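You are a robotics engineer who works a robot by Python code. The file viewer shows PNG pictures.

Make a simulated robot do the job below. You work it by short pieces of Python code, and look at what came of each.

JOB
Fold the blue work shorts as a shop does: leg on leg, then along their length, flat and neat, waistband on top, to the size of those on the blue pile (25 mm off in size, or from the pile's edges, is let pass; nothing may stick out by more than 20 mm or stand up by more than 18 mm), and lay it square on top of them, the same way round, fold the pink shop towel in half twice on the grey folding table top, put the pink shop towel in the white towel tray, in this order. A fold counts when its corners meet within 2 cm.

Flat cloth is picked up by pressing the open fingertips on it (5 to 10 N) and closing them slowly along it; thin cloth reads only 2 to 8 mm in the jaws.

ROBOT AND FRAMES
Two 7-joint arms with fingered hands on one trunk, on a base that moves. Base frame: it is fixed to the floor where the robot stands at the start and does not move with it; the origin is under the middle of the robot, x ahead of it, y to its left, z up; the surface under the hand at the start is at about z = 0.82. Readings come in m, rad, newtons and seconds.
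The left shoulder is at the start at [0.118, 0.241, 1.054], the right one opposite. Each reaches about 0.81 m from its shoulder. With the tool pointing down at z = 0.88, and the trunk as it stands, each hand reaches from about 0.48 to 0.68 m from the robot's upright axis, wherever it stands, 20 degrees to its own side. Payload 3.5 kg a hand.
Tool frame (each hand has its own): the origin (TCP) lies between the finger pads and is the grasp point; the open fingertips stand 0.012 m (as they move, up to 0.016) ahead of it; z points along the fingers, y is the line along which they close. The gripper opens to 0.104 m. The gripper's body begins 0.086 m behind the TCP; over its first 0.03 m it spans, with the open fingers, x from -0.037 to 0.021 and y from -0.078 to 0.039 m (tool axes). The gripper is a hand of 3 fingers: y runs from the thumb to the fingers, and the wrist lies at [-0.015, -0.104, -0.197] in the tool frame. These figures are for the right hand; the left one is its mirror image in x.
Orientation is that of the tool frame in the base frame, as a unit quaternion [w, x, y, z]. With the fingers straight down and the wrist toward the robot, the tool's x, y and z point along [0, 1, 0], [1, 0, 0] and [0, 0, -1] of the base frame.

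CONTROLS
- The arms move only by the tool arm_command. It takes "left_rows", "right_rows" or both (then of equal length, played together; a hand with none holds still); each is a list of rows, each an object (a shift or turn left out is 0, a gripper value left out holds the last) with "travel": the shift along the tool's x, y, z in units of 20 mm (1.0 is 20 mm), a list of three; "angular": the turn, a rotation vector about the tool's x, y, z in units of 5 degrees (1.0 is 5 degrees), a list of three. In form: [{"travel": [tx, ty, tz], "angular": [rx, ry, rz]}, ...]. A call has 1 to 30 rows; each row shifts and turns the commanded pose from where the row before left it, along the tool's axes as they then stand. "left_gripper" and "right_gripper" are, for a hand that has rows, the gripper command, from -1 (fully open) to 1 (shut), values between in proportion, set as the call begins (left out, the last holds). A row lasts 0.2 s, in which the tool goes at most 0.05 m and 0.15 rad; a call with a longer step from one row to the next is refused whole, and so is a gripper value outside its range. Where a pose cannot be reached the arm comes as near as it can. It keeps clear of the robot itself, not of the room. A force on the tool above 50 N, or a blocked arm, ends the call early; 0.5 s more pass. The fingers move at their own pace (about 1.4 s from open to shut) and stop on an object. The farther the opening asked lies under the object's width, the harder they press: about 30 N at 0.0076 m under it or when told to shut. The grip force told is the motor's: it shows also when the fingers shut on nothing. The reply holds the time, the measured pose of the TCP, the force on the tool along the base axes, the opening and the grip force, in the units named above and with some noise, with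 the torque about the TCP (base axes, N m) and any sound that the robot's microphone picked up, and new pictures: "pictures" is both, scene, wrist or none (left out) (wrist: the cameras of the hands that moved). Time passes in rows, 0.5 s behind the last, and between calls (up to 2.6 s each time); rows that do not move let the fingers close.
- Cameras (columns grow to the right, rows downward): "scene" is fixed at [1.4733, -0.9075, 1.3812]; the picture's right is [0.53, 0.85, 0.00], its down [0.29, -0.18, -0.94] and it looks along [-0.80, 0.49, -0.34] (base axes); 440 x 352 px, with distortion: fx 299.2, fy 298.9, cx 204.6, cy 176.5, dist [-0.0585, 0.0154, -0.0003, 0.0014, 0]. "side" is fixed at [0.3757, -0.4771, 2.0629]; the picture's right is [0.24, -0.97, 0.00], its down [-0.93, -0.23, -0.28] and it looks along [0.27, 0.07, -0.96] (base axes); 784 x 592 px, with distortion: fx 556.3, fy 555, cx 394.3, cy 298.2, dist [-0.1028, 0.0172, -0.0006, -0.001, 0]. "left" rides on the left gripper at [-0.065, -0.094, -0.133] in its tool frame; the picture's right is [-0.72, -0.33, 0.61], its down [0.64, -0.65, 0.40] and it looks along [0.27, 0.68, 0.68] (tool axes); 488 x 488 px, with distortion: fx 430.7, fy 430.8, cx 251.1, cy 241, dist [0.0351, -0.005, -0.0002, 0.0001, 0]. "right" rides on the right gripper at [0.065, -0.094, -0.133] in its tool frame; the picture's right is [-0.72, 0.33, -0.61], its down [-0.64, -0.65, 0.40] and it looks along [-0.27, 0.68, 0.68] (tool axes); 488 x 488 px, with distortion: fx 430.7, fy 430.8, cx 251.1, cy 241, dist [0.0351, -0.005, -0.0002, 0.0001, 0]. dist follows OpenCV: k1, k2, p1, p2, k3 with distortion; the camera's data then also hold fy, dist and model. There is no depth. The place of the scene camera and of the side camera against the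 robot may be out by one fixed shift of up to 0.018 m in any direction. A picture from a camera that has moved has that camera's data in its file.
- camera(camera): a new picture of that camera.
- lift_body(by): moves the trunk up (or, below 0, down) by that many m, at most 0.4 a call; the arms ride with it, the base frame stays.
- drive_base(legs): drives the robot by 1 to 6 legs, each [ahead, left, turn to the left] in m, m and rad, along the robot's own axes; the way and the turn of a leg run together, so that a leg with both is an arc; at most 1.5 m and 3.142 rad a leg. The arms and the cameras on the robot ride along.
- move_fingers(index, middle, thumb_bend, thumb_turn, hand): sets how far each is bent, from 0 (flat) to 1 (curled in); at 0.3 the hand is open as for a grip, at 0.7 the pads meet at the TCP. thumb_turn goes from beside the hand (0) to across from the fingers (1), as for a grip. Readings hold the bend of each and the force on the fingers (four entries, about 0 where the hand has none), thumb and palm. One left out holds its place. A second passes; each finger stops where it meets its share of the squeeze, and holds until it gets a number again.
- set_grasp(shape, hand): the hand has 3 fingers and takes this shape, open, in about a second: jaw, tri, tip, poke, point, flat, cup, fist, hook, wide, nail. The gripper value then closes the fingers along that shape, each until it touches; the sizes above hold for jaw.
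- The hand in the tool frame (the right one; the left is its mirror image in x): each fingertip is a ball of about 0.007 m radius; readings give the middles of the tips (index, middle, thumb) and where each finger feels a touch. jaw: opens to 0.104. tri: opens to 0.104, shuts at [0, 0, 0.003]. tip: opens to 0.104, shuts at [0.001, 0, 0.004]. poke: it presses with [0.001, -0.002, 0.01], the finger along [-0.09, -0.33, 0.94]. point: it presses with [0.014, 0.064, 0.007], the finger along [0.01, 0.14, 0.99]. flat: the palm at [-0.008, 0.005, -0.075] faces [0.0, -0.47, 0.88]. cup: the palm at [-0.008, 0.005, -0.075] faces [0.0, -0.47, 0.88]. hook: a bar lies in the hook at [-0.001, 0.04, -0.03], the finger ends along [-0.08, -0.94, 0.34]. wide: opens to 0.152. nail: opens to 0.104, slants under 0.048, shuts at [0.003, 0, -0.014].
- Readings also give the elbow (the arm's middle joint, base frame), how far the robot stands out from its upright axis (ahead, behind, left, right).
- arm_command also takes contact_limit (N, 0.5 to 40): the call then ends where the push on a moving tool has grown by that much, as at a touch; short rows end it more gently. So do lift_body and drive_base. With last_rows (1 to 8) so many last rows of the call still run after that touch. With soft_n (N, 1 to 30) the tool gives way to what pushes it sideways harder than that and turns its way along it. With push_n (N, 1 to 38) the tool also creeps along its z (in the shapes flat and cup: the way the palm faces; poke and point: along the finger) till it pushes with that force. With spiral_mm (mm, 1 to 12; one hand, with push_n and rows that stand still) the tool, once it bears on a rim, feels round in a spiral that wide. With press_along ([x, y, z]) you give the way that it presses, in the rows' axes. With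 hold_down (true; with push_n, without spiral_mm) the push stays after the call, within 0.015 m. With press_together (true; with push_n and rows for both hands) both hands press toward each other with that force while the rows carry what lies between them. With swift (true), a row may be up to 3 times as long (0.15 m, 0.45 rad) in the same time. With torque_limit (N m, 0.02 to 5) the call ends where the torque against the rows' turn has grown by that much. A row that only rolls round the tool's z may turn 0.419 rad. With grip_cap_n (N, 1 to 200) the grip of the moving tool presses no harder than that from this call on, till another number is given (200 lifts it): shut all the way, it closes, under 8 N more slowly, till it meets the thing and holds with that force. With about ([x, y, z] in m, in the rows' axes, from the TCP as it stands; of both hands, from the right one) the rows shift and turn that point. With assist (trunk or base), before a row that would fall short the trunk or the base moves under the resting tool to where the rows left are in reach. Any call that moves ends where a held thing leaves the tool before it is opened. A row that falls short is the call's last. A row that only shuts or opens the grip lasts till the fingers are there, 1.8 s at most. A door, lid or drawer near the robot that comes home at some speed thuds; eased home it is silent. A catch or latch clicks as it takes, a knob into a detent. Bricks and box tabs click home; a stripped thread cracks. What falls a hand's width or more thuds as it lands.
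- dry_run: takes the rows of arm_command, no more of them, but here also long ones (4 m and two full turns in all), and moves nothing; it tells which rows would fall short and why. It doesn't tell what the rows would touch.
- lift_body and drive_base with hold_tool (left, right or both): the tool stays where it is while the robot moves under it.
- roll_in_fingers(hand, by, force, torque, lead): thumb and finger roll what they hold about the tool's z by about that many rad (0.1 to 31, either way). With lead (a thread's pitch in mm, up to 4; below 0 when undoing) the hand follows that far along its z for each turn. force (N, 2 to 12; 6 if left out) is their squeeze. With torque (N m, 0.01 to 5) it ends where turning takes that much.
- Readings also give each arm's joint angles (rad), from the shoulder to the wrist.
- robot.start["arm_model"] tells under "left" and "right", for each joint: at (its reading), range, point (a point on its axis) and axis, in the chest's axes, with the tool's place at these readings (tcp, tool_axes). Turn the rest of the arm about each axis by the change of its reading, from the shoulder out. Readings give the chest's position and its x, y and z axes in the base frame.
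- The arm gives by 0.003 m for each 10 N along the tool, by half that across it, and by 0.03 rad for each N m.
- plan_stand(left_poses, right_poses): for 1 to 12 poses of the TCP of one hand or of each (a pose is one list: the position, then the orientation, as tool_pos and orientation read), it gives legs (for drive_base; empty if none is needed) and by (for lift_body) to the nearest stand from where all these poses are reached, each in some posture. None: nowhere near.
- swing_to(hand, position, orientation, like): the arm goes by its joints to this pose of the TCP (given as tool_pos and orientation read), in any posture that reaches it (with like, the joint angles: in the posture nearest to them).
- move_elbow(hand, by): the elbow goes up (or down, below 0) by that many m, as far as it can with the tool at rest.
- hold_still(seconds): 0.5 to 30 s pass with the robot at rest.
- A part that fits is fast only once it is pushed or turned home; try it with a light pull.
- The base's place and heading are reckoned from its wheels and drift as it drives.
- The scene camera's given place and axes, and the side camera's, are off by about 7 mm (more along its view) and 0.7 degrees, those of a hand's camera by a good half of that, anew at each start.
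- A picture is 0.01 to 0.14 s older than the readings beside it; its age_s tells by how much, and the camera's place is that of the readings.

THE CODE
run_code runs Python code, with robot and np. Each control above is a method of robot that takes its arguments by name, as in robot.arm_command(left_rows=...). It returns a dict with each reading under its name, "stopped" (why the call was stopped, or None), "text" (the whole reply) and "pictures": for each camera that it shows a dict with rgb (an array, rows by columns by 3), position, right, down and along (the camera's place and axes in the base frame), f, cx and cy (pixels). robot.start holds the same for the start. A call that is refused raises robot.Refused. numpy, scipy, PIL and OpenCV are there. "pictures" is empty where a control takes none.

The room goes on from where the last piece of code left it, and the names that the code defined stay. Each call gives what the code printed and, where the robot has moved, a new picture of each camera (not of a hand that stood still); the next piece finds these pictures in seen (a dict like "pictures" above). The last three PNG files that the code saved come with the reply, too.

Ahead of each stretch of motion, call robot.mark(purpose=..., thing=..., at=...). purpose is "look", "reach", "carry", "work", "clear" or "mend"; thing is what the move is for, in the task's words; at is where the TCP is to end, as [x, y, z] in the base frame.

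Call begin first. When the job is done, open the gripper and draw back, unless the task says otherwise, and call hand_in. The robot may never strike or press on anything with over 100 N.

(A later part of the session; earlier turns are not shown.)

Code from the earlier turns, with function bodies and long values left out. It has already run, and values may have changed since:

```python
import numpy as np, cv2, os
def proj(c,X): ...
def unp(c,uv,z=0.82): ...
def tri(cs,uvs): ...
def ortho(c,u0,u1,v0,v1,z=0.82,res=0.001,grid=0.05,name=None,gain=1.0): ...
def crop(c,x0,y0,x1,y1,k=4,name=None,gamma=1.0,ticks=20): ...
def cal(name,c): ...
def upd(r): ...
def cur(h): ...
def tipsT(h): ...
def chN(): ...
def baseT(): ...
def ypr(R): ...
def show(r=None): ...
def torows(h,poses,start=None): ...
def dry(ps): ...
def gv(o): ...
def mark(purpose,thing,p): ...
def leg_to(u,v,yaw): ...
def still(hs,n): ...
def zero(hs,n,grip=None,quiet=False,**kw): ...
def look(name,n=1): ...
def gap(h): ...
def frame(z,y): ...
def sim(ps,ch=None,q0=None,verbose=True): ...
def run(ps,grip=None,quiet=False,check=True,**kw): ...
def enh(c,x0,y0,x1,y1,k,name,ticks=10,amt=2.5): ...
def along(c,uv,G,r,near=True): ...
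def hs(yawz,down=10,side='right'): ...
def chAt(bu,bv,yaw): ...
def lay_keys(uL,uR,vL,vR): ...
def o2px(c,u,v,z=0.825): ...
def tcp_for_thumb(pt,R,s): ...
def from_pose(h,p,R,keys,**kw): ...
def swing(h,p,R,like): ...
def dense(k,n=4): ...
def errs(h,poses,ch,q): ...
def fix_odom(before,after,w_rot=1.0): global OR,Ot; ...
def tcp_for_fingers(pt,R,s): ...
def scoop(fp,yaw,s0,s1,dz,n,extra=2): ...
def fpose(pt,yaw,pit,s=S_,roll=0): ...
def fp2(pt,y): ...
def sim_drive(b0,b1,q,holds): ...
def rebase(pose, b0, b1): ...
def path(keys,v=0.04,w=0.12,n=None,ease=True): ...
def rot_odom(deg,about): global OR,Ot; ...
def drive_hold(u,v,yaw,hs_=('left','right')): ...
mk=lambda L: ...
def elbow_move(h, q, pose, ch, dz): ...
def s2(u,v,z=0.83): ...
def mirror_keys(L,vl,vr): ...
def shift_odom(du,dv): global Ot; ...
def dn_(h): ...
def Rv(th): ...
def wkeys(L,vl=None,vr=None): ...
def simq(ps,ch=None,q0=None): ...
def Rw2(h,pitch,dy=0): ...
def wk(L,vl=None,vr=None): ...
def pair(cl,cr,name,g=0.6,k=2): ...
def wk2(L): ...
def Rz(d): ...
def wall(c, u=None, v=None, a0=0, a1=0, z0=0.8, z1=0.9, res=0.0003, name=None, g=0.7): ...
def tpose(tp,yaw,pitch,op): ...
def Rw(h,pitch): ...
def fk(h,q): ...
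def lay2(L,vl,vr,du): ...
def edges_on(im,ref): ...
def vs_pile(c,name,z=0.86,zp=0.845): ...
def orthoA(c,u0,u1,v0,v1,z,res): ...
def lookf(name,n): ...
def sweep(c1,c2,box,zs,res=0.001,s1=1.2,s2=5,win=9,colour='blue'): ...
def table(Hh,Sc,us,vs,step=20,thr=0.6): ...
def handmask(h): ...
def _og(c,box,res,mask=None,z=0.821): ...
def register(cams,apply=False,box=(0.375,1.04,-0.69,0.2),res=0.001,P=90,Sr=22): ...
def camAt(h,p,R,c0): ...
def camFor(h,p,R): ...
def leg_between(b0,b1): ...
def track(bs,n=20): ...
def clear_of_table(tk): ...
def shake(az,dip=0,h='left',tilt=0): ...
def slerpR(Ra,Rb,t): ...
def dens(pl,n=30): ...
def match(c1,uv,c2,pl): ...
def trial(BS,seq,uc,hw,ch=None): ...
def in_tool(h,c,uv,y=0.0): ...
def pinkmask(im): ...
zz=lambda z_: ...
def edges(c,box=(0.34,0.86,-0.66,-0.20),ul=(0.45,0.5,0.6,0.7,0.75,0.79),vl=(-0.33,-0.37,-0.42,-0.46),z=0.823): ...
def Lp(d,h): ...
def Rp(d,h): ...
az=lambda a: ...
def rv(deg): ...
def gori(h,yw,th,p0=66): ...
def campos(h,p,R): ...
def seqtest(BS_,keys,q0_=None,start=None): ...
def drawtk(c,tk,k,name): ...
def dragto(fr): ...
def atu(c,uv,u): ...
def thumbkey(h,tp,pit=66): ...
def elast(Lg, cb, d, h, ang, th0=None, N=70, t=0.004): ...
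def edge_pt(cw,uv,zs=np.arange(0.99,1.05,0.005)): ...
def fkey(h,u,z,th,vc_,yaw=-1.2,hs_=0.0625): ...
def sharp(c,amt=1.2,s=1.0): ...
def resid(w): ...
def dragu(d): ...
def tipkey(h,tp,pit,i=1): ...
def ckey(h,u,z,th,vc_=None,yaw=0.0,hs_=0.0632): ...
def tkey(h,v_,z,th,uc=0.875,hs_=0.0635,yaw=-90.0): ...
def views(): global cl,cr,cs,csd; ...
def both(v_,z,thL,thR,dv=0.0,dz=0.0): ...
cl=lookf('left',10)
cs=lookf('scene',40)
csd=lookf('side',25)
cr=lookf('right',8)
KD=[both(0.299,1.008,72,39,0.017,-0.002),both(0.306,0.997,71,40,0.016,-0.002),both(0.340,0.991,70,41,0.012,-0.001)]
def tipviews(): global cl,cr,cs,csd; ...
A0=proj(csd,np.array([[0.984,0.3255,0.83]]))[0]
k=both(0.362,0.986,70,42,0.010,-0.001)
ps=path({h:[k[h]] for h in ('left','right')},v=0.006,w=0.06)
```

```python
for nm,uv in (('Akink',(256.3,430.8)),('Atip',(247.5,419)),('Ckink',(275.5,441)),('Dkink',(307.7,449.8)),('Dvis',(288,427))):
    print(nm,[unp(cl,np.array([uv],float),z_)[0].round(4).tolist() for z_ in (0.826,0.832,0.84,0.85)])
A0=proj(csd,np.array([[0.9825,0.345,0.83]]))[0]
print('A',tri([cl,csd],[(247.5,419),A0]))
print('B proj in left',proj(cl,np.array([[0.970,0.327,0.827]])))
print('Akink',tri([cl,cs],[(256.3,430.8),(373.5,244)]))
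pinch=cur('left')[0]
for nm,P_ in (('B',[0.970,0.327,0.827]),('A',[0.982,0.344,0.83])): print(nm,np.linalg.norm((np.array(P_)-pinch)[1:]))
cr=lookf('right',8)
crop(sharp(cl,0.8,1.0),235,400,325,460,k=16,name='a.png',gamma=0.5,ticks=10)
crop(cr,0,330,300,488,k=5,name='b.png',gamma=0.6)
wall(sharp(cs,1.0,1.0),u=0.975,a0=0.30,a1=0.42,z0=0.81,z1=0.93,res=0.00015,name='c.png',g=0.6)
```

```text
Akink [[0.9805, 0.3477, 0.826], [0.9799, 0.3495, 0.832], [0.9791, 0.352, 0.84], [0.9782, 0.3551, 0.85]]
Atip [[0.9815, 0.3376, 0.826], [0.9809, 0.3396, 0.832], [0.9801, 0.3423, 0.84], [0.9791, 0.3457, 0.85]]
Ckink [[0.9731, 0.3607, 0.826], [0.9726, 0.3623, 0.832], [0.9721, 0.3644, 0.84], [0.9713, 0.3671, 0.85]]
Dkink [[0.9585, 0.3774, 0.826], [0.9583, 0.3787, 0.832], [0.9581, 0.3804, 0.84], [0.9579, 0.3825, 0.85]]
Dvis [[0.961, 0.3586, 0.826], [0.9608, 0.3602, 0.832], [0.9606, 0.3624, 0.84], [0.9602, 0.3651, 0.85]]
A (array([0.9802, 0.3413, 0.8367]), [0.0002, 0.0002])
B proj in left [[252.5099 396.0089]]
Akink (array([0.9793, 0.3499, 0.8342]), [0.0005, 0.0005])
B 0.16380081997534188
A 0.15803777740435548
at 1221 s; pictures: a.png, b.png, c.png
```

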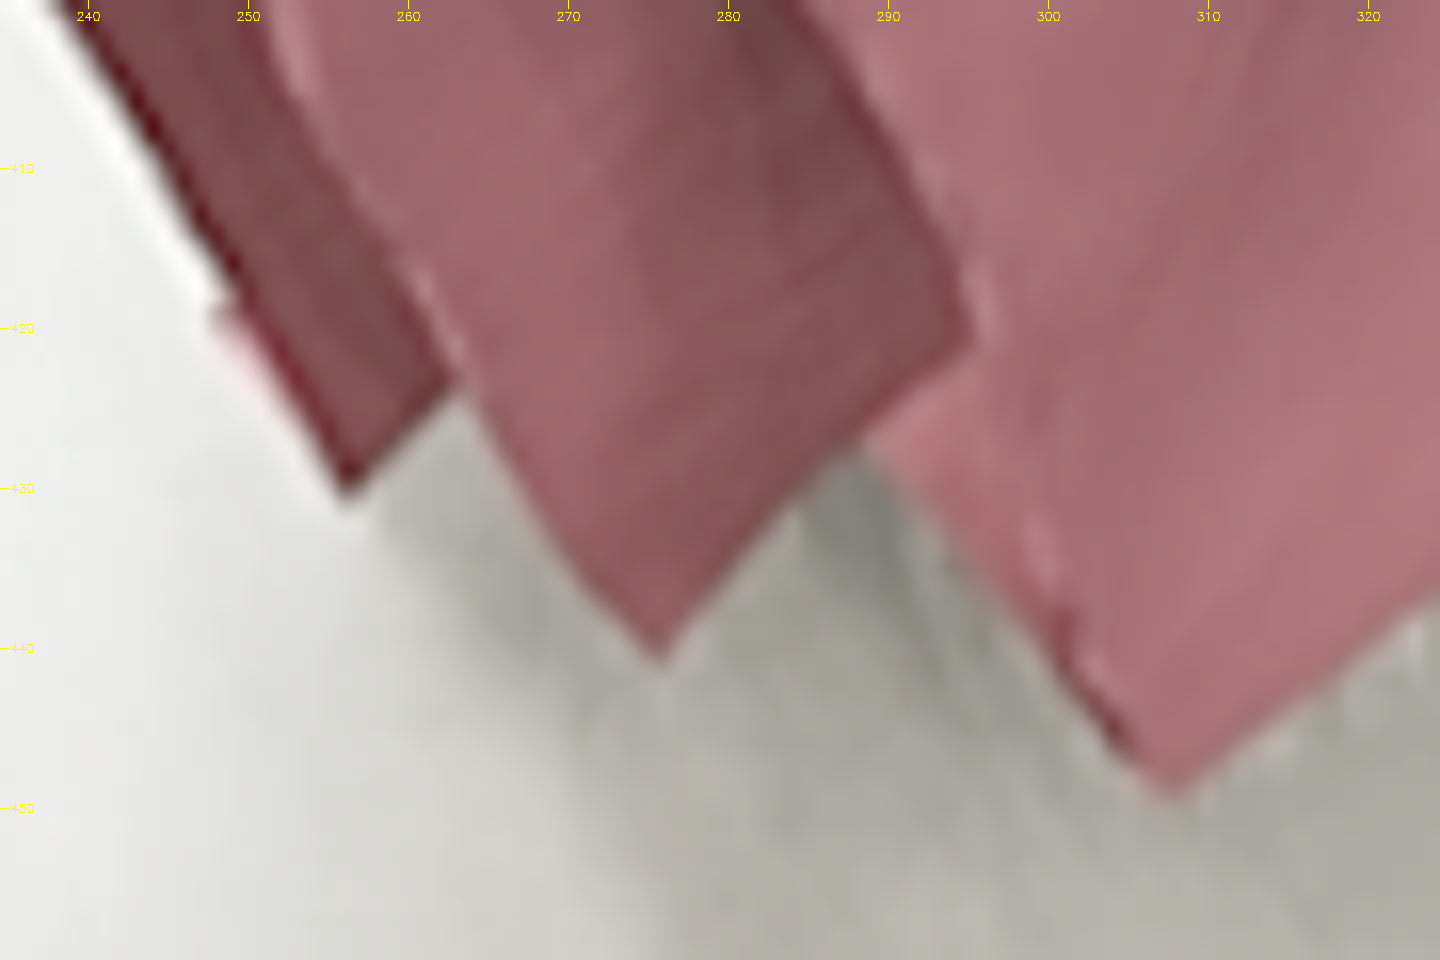

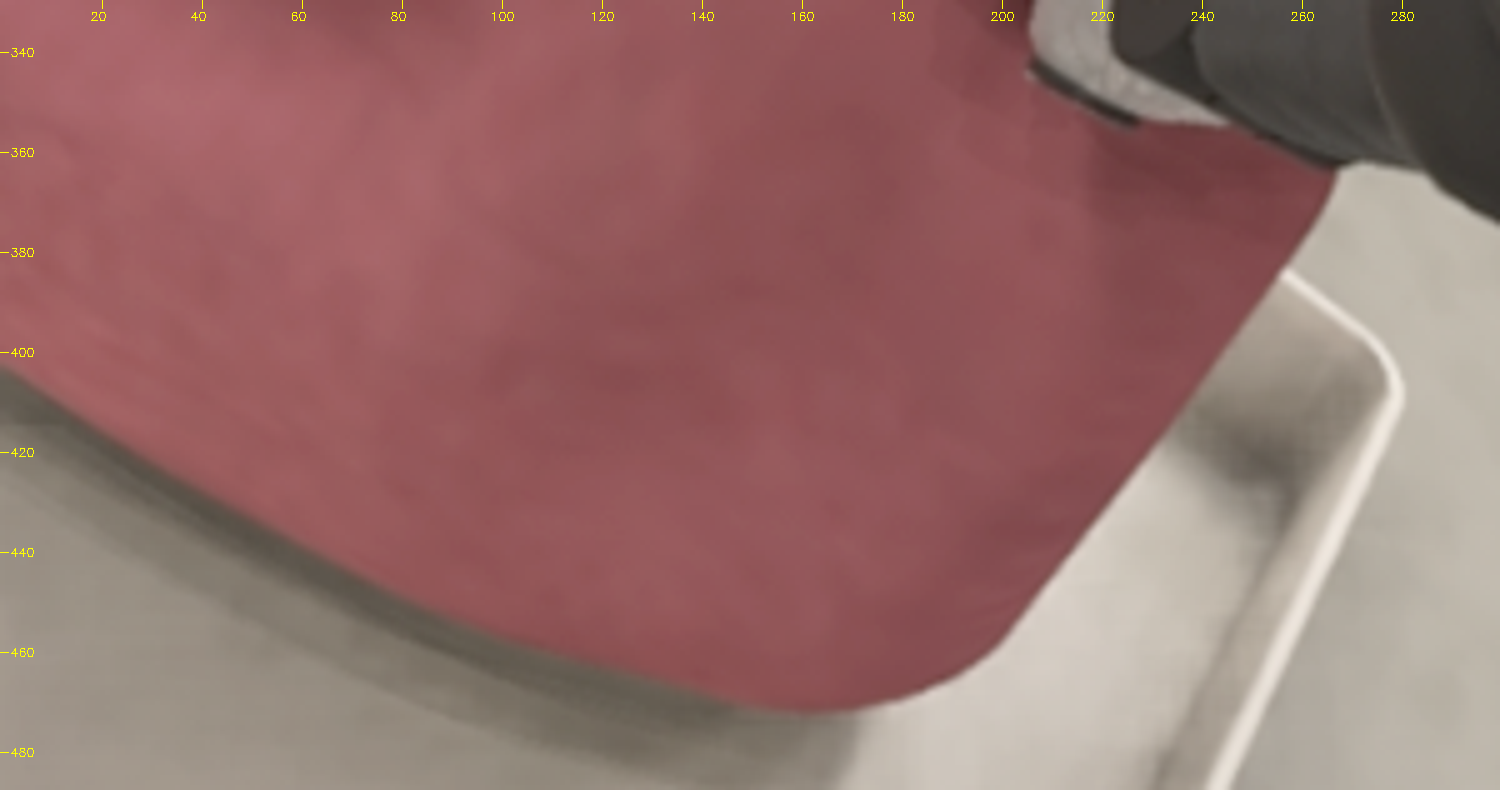

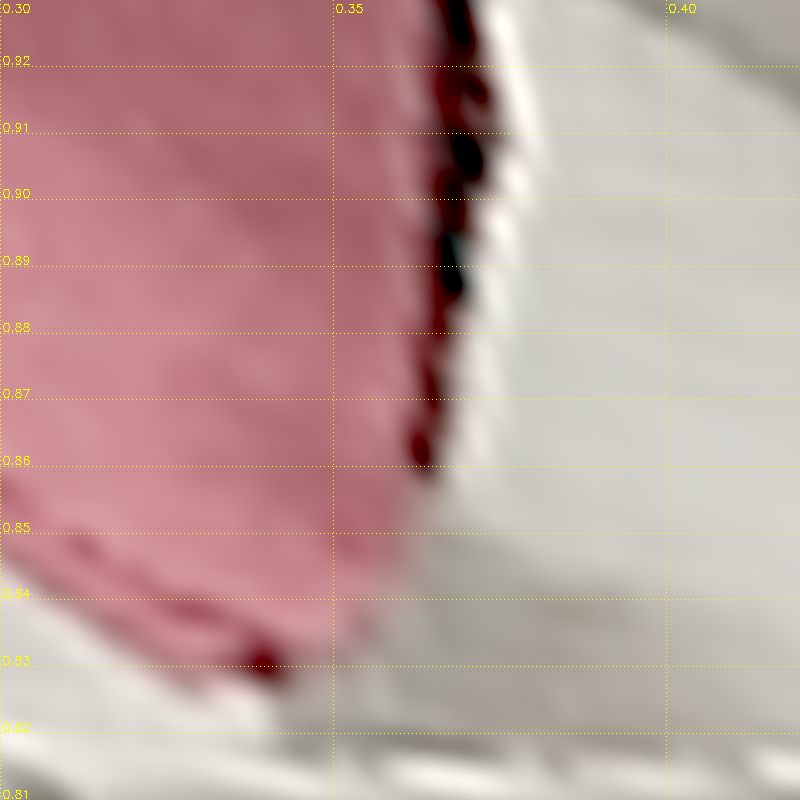

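```python
KH=[both(0.345,1.006,55,40,0.008,0.0),both(0.300,1.010,26,36,0.012,0.001)]
ps=path({h:[k[h] for k in KH] for h in ('left','right')},v=0.012,w=0.09); print(len(ps['left']),simq(ps)[1])
mark('mend','pink shop towel',KH[-1]['left'][0])
run(ps)
cl=lookf('left',4); cr=lookf('right',4); cs=lookf('scene',50); csd=lookf('side',25)
pair(cl,cr,'a.png',g=0.6)
crop(sharp(cs,1.0,1.0),315,175,390,255,k=15,name='b.png',gamma=0.6,ticks=5)
crop(sharp(csd,1.0,1.0),205,110,300,215,k=11,name='c.png',gamma=0.7,ticks=5)
```

```text
10 sim left err 0.0002 lowest joint over table 1.031 q [ 1.74  0.66 -1.27  1.8   0.58 -0.82  1.15] elbow [1.28 0.62 1.03]
sim right err 0.0001 lowest joint over table 1.004 q [ 1.64  0.57 -1.03  1.75  0.78 -1.06  0.95] elbow [0.49 0.61 1.01]

left [0.9378 0.3017 1.0093] [-104.5   37.5  -13.7] F [ 0.7  0.6 -0.8] open 0.0 grip 30.5 ff [0.1, 0.0, 0.0, 0.0, 0.0, 0.1] elb [1.28 0.62 1.03]
right [0.8141 0.3131 1.0108] [-77.2  27.5  16.1] F [-0.6  0.1 -0.6] open 0.0 grip 30.4 ff [0.1, 0.0, 0.0, 0.0, 0.0, 0.0] elb [0.49 0.61 1.01]
t 1223.6 base [  0.871   0.995 -89.741] chest [0.87   0.8927 1.0568]
at 1224 s; pictures: scene, right, left, side, a.png, b.png, c.png
```

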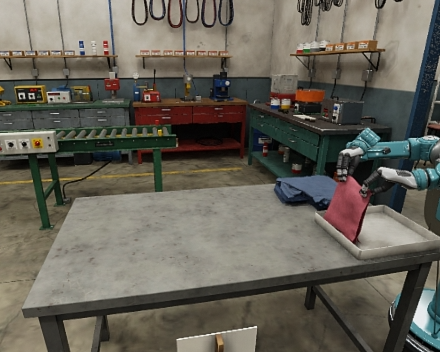

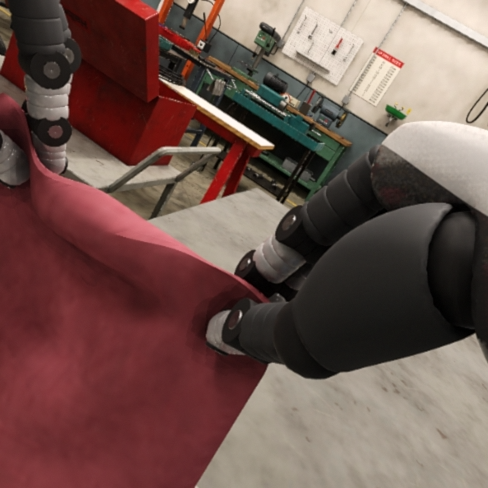

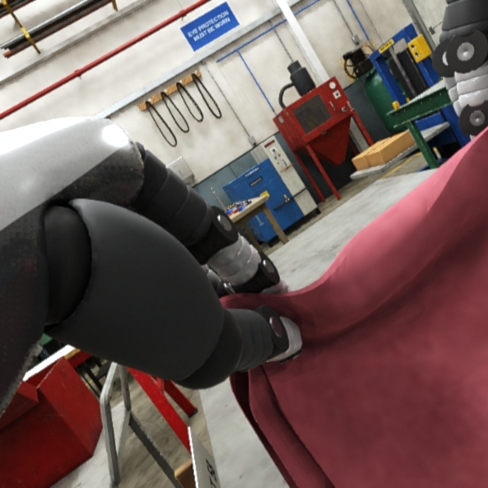

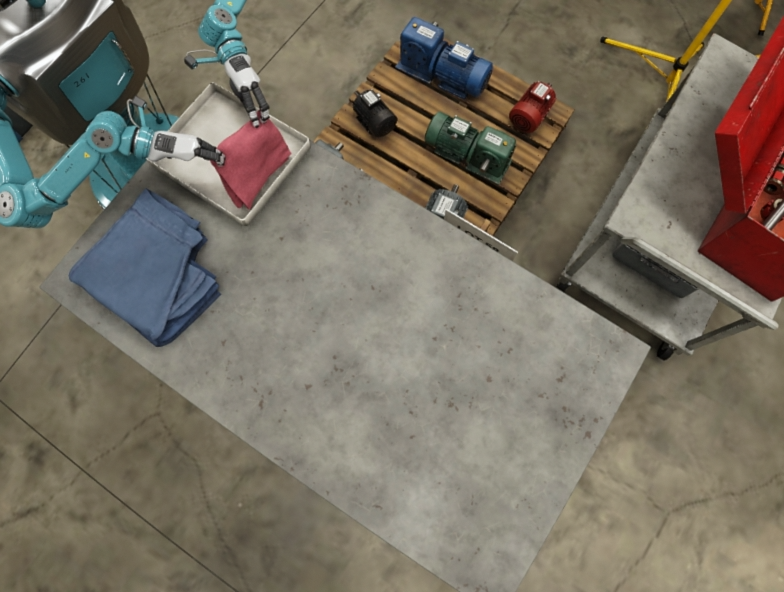

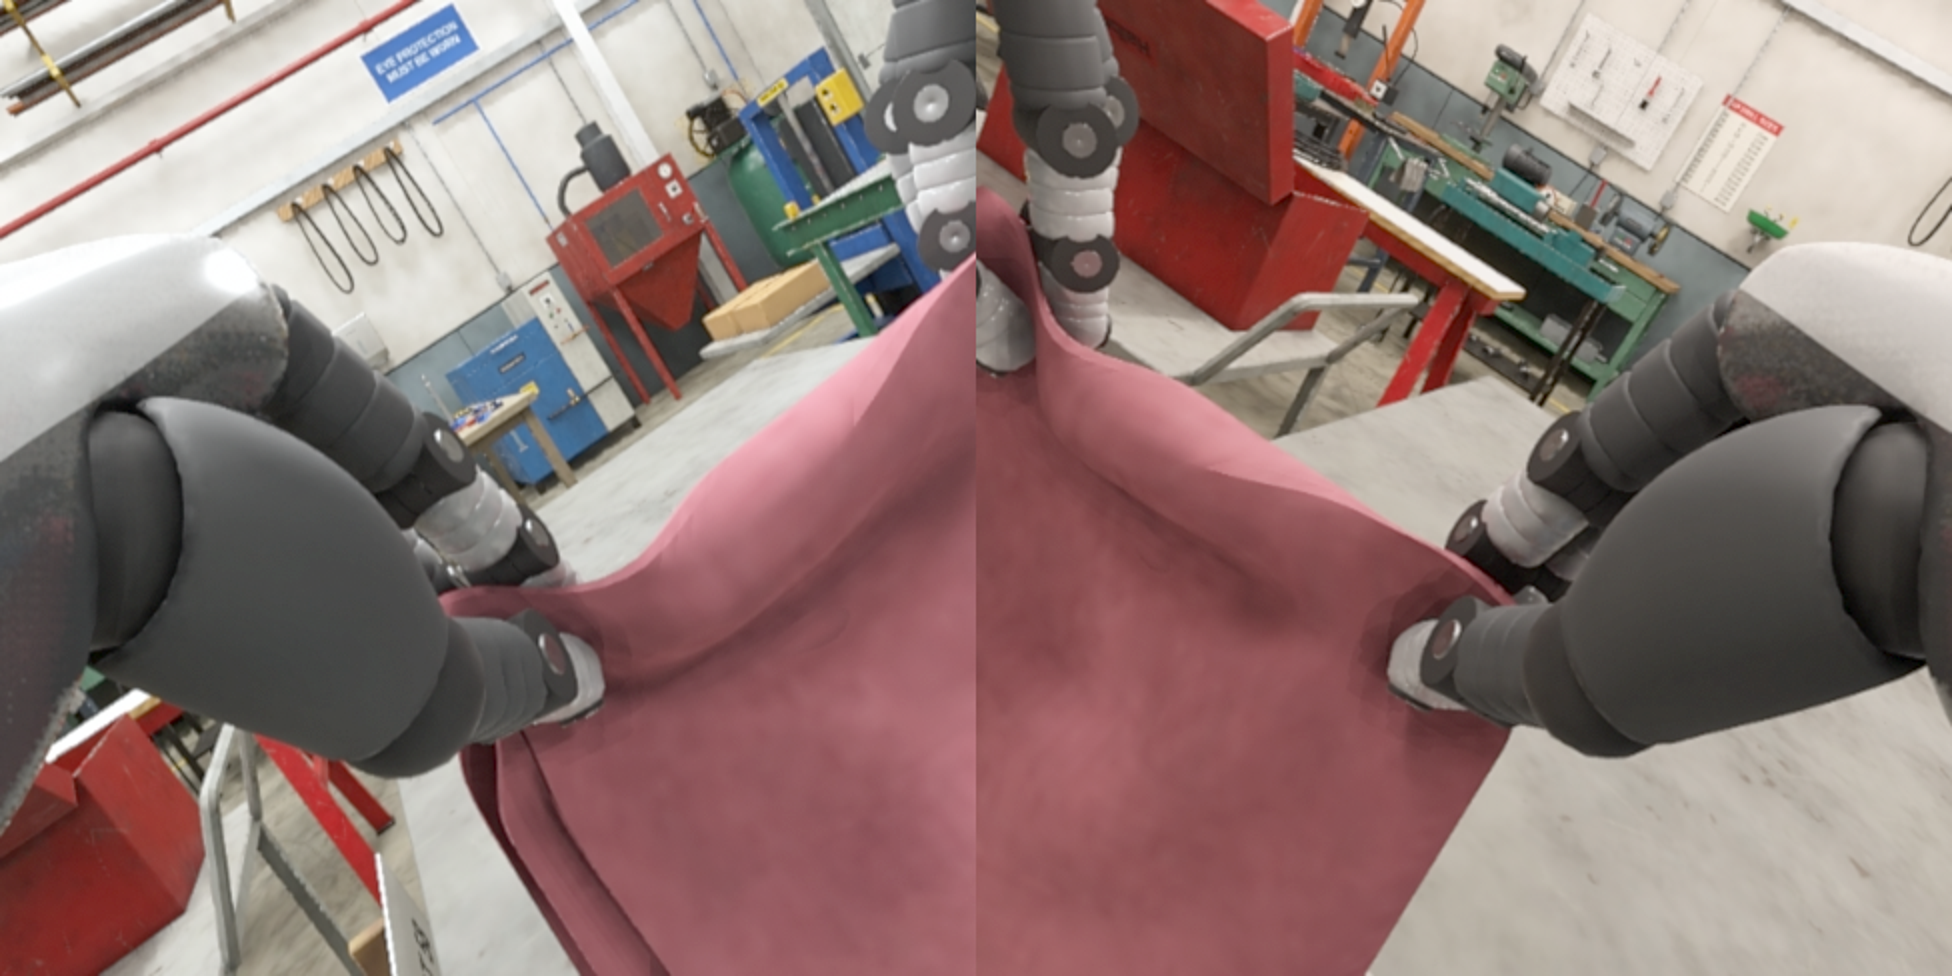

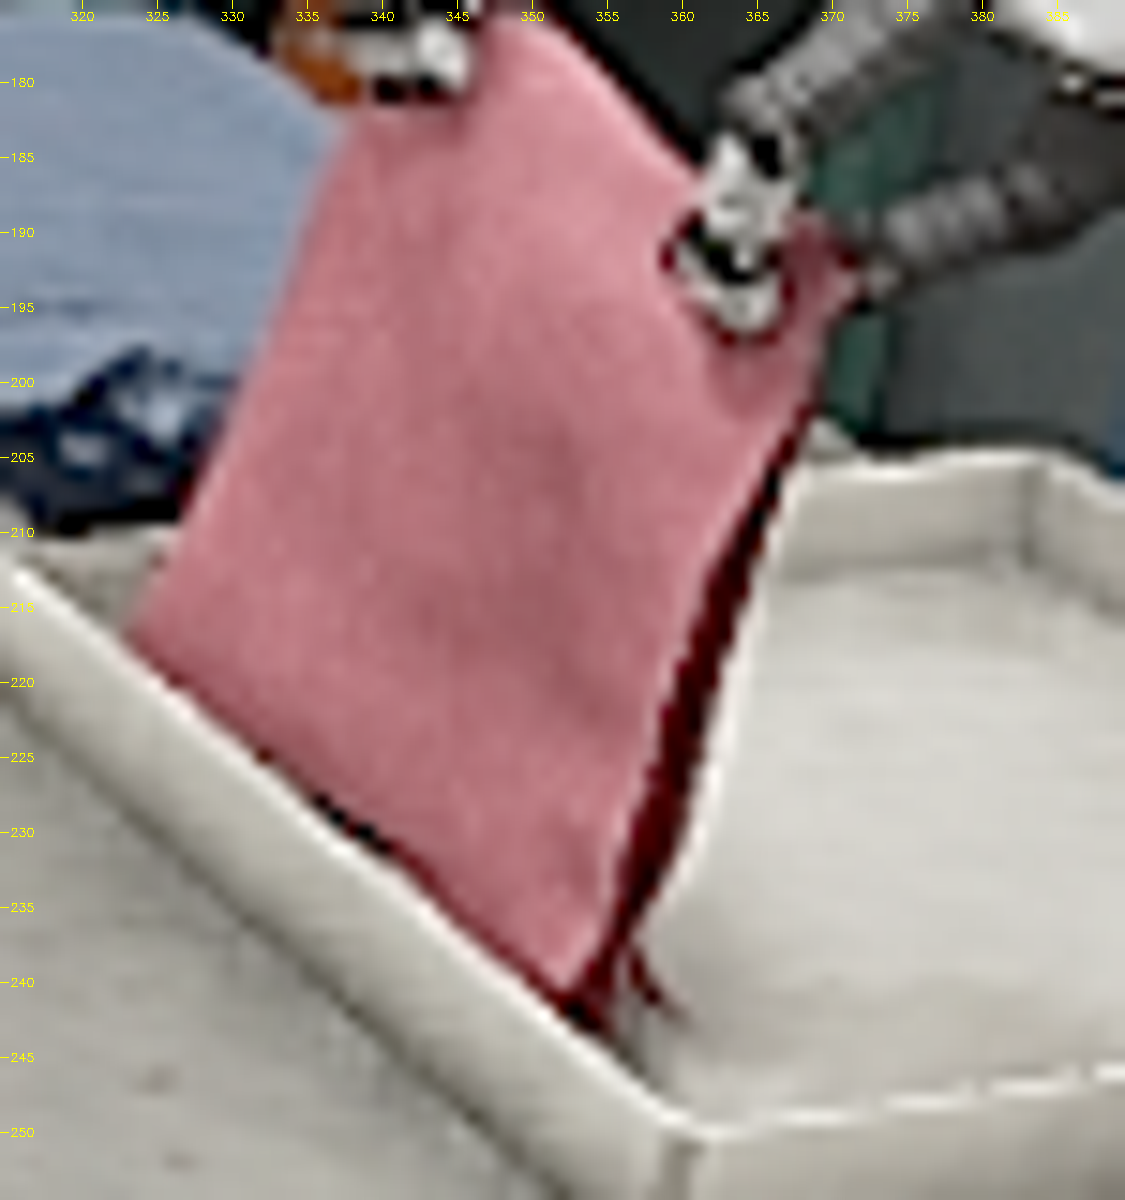

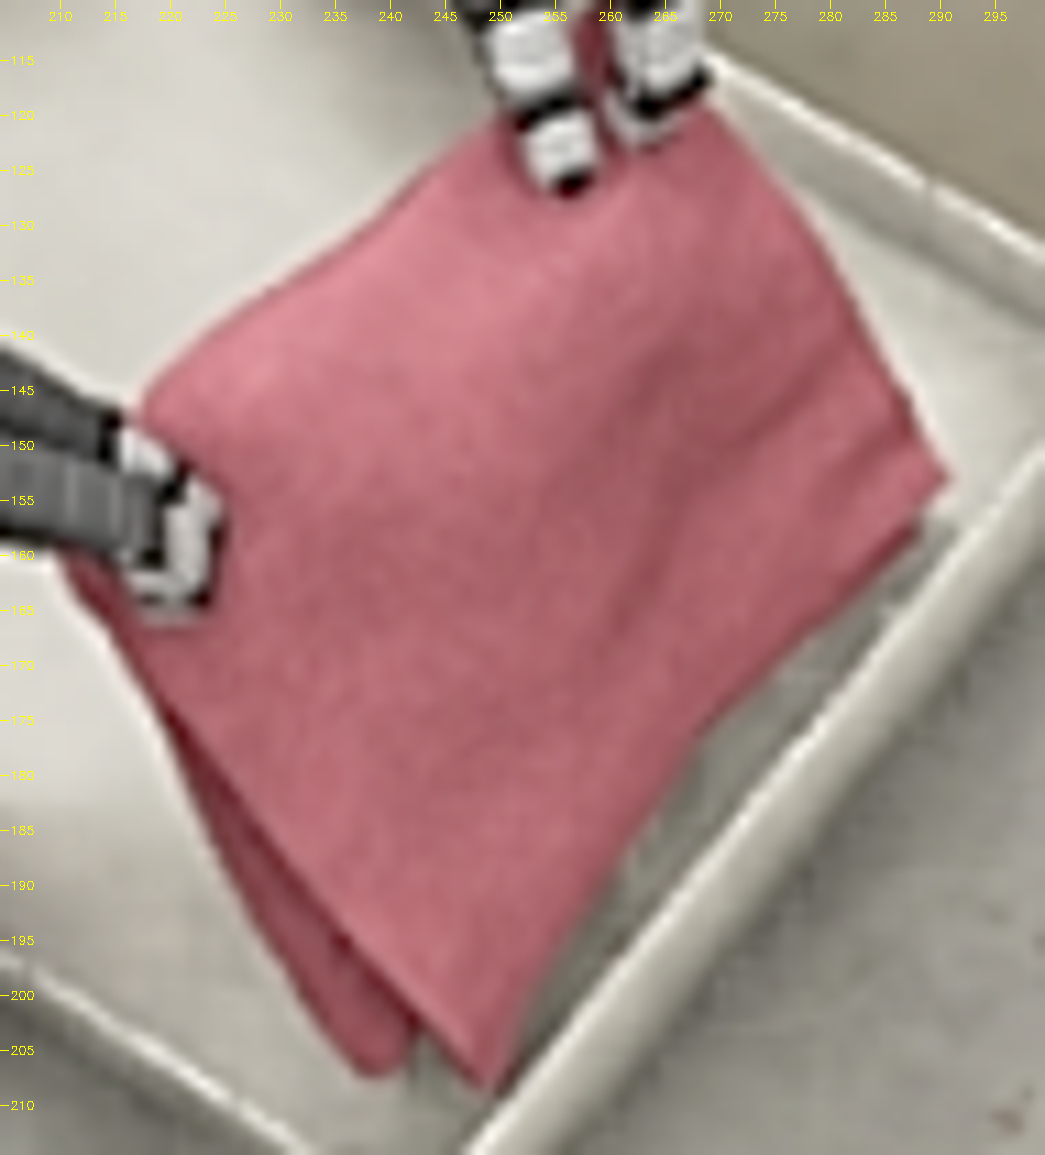

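```python
print('A',tri([csd,cs],[(291.2,153),(352.6,241)]))
print('D',[unp(cs,np.array([(360,242.8)]),z_)[0].round(4) for z_ in (0.825,0.83,0.835)])
print('B',[unp(csd,np.array([(288.8,158)]),z_)[0].round(4) for z_ in (0.825,0.83,0.835,0.84)])
print('Rtop',[unp(csd,np.array([(249.5,209)]),z_)[0].round(4) for z_ in (0.83,0.84)],'Rlow',[unp(csd,np.array([(239,207.5)]),z_)[0].round(4) for z_ in (0.826,0.835)])
```

```text
A (array([0.9744, 0.2686, 0.8536]), [0.0002, 0.0002])
D [array([0.9506, 0.3211, 0.825 ]), array([0.9573, 0.3149, 0.83  ]), array([0.9639, 0.3087, 0.835 ])]
B [array([0.9703, 0.2791, 0.825 ]), array([0.9685, 0.2766, 0.83  ]), array([0.9666, 0.2741, 0.835 ]), array([0.9648, 0.2716, 0.84  ])]
Rtop [array([0.8029, 0.272 , 0.83  ]), array([0.8006, 0.267 , 0.84  ])] Rlow [array([0.7927, 0.2982, 0.826 ]), array([0.7907, 0.2936, 0.835 ])]
at 1224 s; pictures: none, as the robot has not moved
```

```python
KD=[both(0.322,1.009,26,36,0.010,0.002),both(0.338,1.005,26,36,0.008,0.004)]
ps=path({h:[k[h] for k in KD] for h in ('left','right')},v=0.006,w=0.06); print(len(ps['left']))
mark('carry','pink shop towel',both(0.465,0.86,34,34)['left'][0])
run(ps)
cs=lookf('scene',50); csd=lookf('side',25)
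crop(sharp(cs,1.0,1.0),315,175,395,255,k=15,name='b.png',gamma=0.6,ticks=5)
crop(sharp(csd,1.0,1.0),195,105,295,215,k=11,name='c.png',gamma=0.7,ticks=5)
```

```text
8
left [0.9389 0.3376 1.0048] [-104.5   37.7  -13.6] F [-1.9  1.1 -0.3] open 0.0 grip 29.8 ff [0.0, 0.1, 0.1, 0.1, 0.1, 0.0] elb [1.29 0.63 1.02]
right [0.8112 0.3453 1.0095] [-77.4  27.6  16.6] F [1.5 1.  0.1] open 0.0 grip 30.2 ff [0.0, 0.0, 0.0, 0.0, 0.1, 0.0] elb [0.48 0.61 1.  ]
t 1225.9 base [  0.871   0.995 -89.741] chest [0.8701 0.8928 1.0568]
at 1227 s; pictures: scene, right, left, side, b.png, c.png
```

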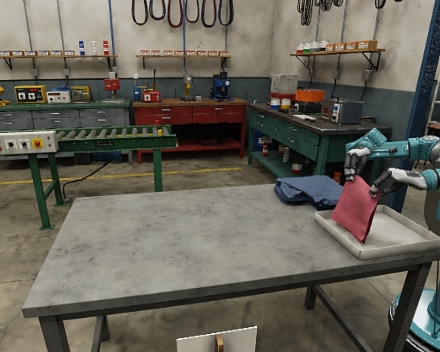

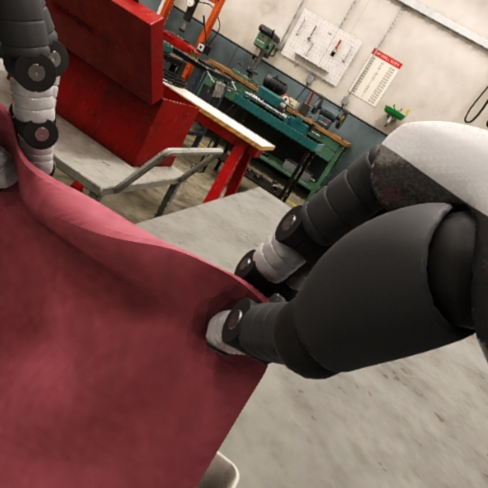

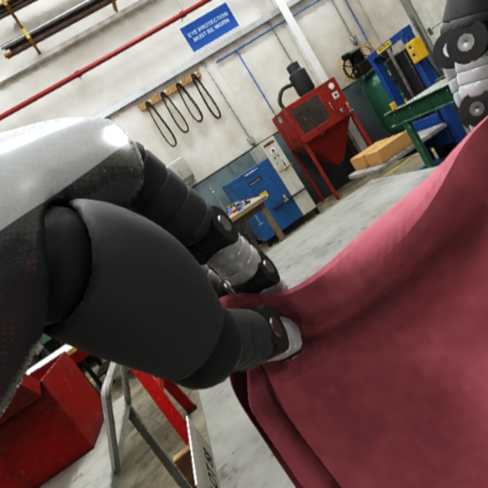

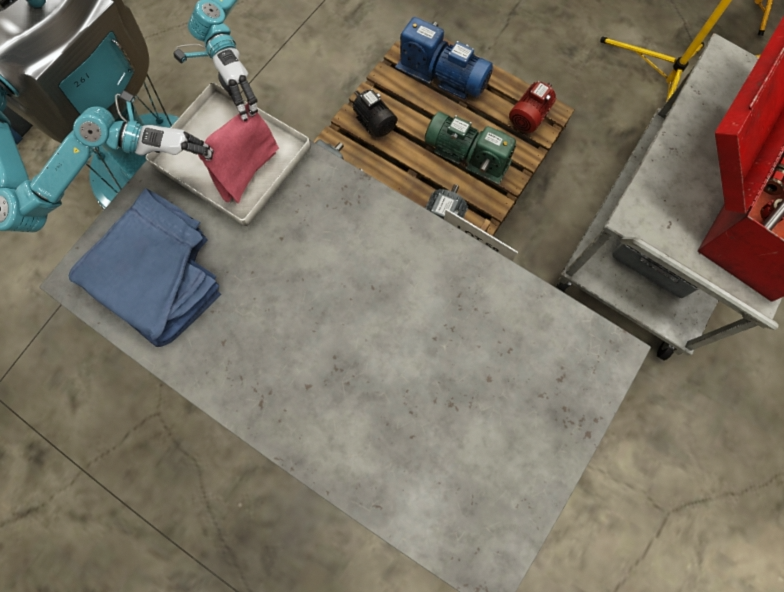

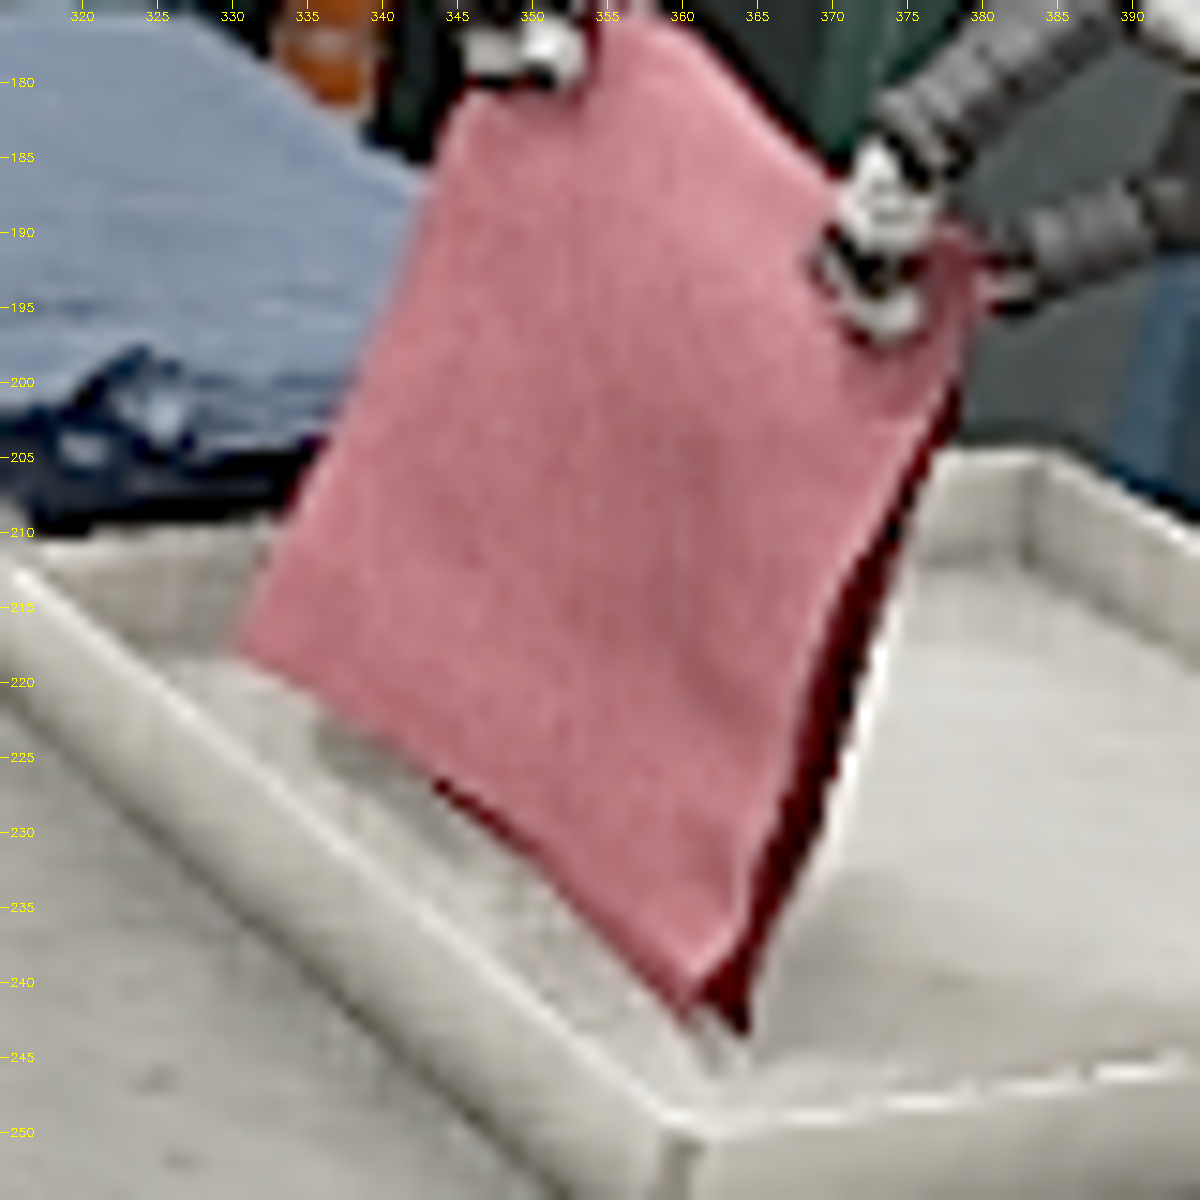

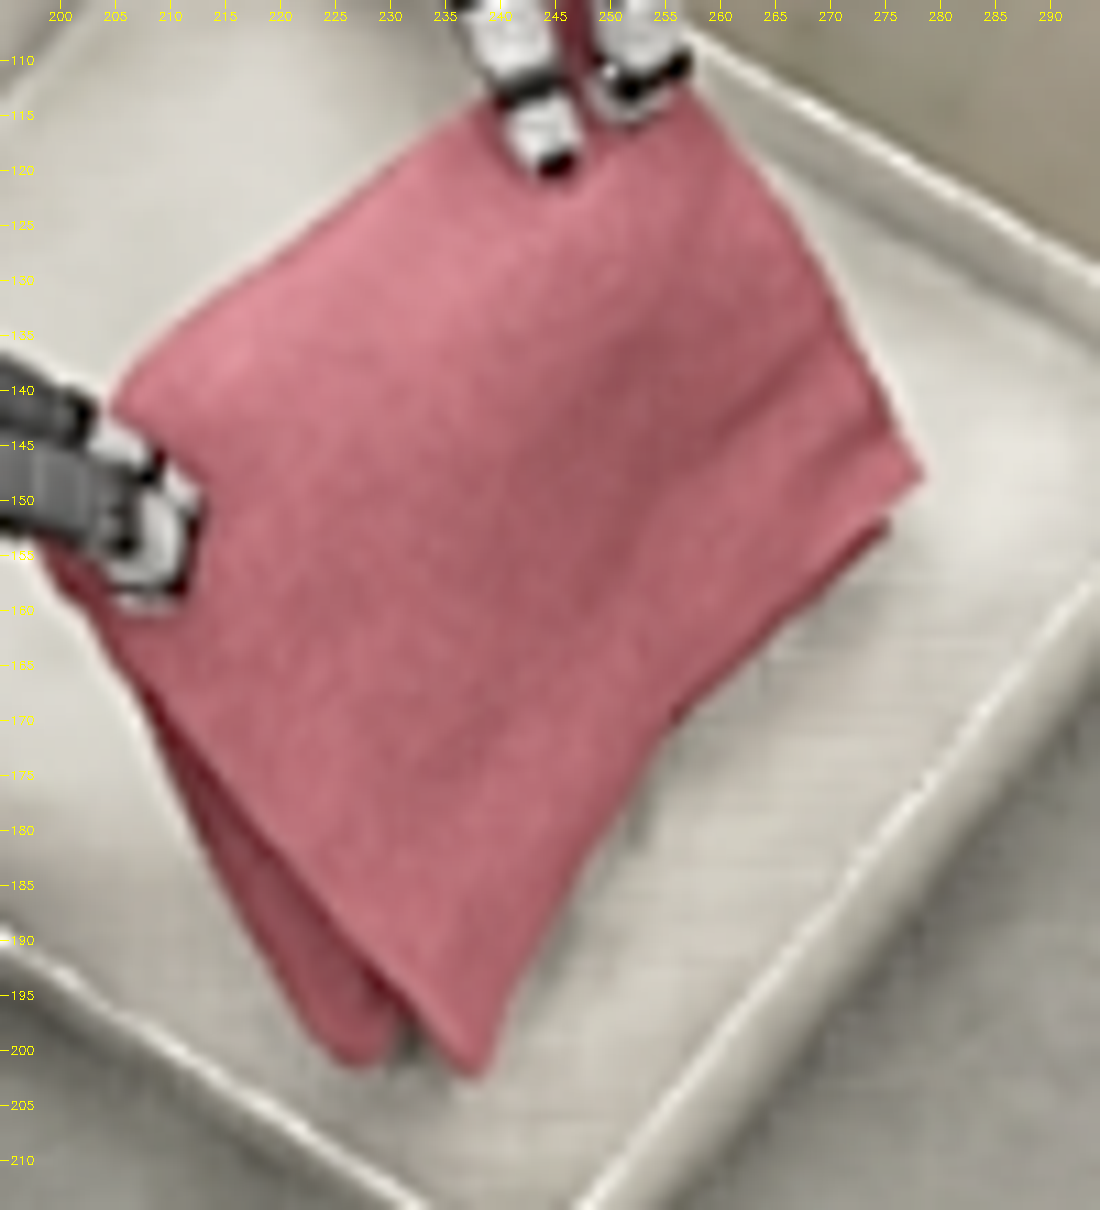

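```python
print('A',tri([csd,cs],[(279.2,147.8),(360.8,240.2)]))
print('B',tri([csd,cs],[(275.9,152.6),(360.6,243.3)]))
print('C',[unp(cs,np.array([(364.2,244.3)]),z_)[0].round(4) for z_ in (0.826,0.83,0.835,0.84)])
print('D proj',proj(cs,np.array([[0.953,v_,0.826] for v_ in (0.318,0.325,0.335,0.345)])).round(1))
print('Rtop',tri([csd,cs],[(238,203),(329.8,218.3)]),'Rlow',[unp(csd,np.array([(227.5,201.7)]),z_)[0].round(4) for z_ in (0.826,0.835)])
print('mid',[unp(csd,np.array([(255.5,170.5)]),z_)[0].round(4) for z_ in (0.826,0.835)])
```

```text
A (array([0.9707, 0.3037, 0.8501]), [0.0004, 0.0004])
B (array([0.9625, 0.3127, 0.8315]), [0.0002, 0.0002])
C [array([0.963 , 0.3278, 0.826 ]), array([0.9683, 0.3228, 0.83  ]), array([0.9749, 0.3165, 0.835 ]), array([0.9815, 0.3103, 0.84  ])]
D proj [[359.7 243. ]
 [361.5 242.8]
 [364.  242.4]
 [366.6 242.1]]
Rtop (array([0.7975, 0.3003, 0.8411]), [0.0002, 0.0002]) Rlow [array([0.7892, 0.3321, 0.826 ]), array([0.7872, 0.3272, 0.835 ])]
mid [array([0.8956, 0.3273, 0.826 ]), array([0.8928, 0.3224, 0.835 ])]
at 1227 s; pictures: none, as the robot has not moved
```

```python
KD=[both(0.344,0.999,26,36,0.008,0.004),both(0.356,0.981,27,36,0.008,0.003),both(0.376,0.957,28,36,0.008,0.001)]
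ps=path({h:[k[h] for k in KD] for h in ('left','right')},v=0.007,w=0.06); print(len(ps['left']))
run(ps)
cs=lookf('scene',50); csd=lookf('side',25); cl=lookf('left',4); cr=lookf('right',4)
pair(cl,cr,'a.png',g=0.6)
crop(sharp(cs,1.0,1.0),320,185,405,255,k=15,name='b.png',gamma=0.6,ticks=5)
ortho(sharp(csd,1.0,1.0),0.77,1.02,0.27,0.43,z=0.83,res=0.00025,grid=0.01,name='c.png');
```

```text
11
left [0.9379 0.3755 0.9562] [-104.1   35.2  -13.6] F [-0.7 -0.4 -0.7] open 0.0 grip 30.1 ff [0.0, 0.1, 0.0, 0.0, 0.1, 0.1] elb [1.3  0.65 0.99]
right [0.8104 0.3844 0.9574] [-76.8  28.2  16.3] F [ 0.3 -0.2  0.2] open 0.0 grip 29.9 ff [0.1, 0.0, 0.1, 0.0, 0.0, 0.1] elb [0.46 0.64 0.97]
t 1229.4 base [  0.871   0.995 -89.741] chest [0.8713 0.8919 1.0567]
at 1230 s; pictures: scene, right, left, side, a.png, b.png, c.png
```

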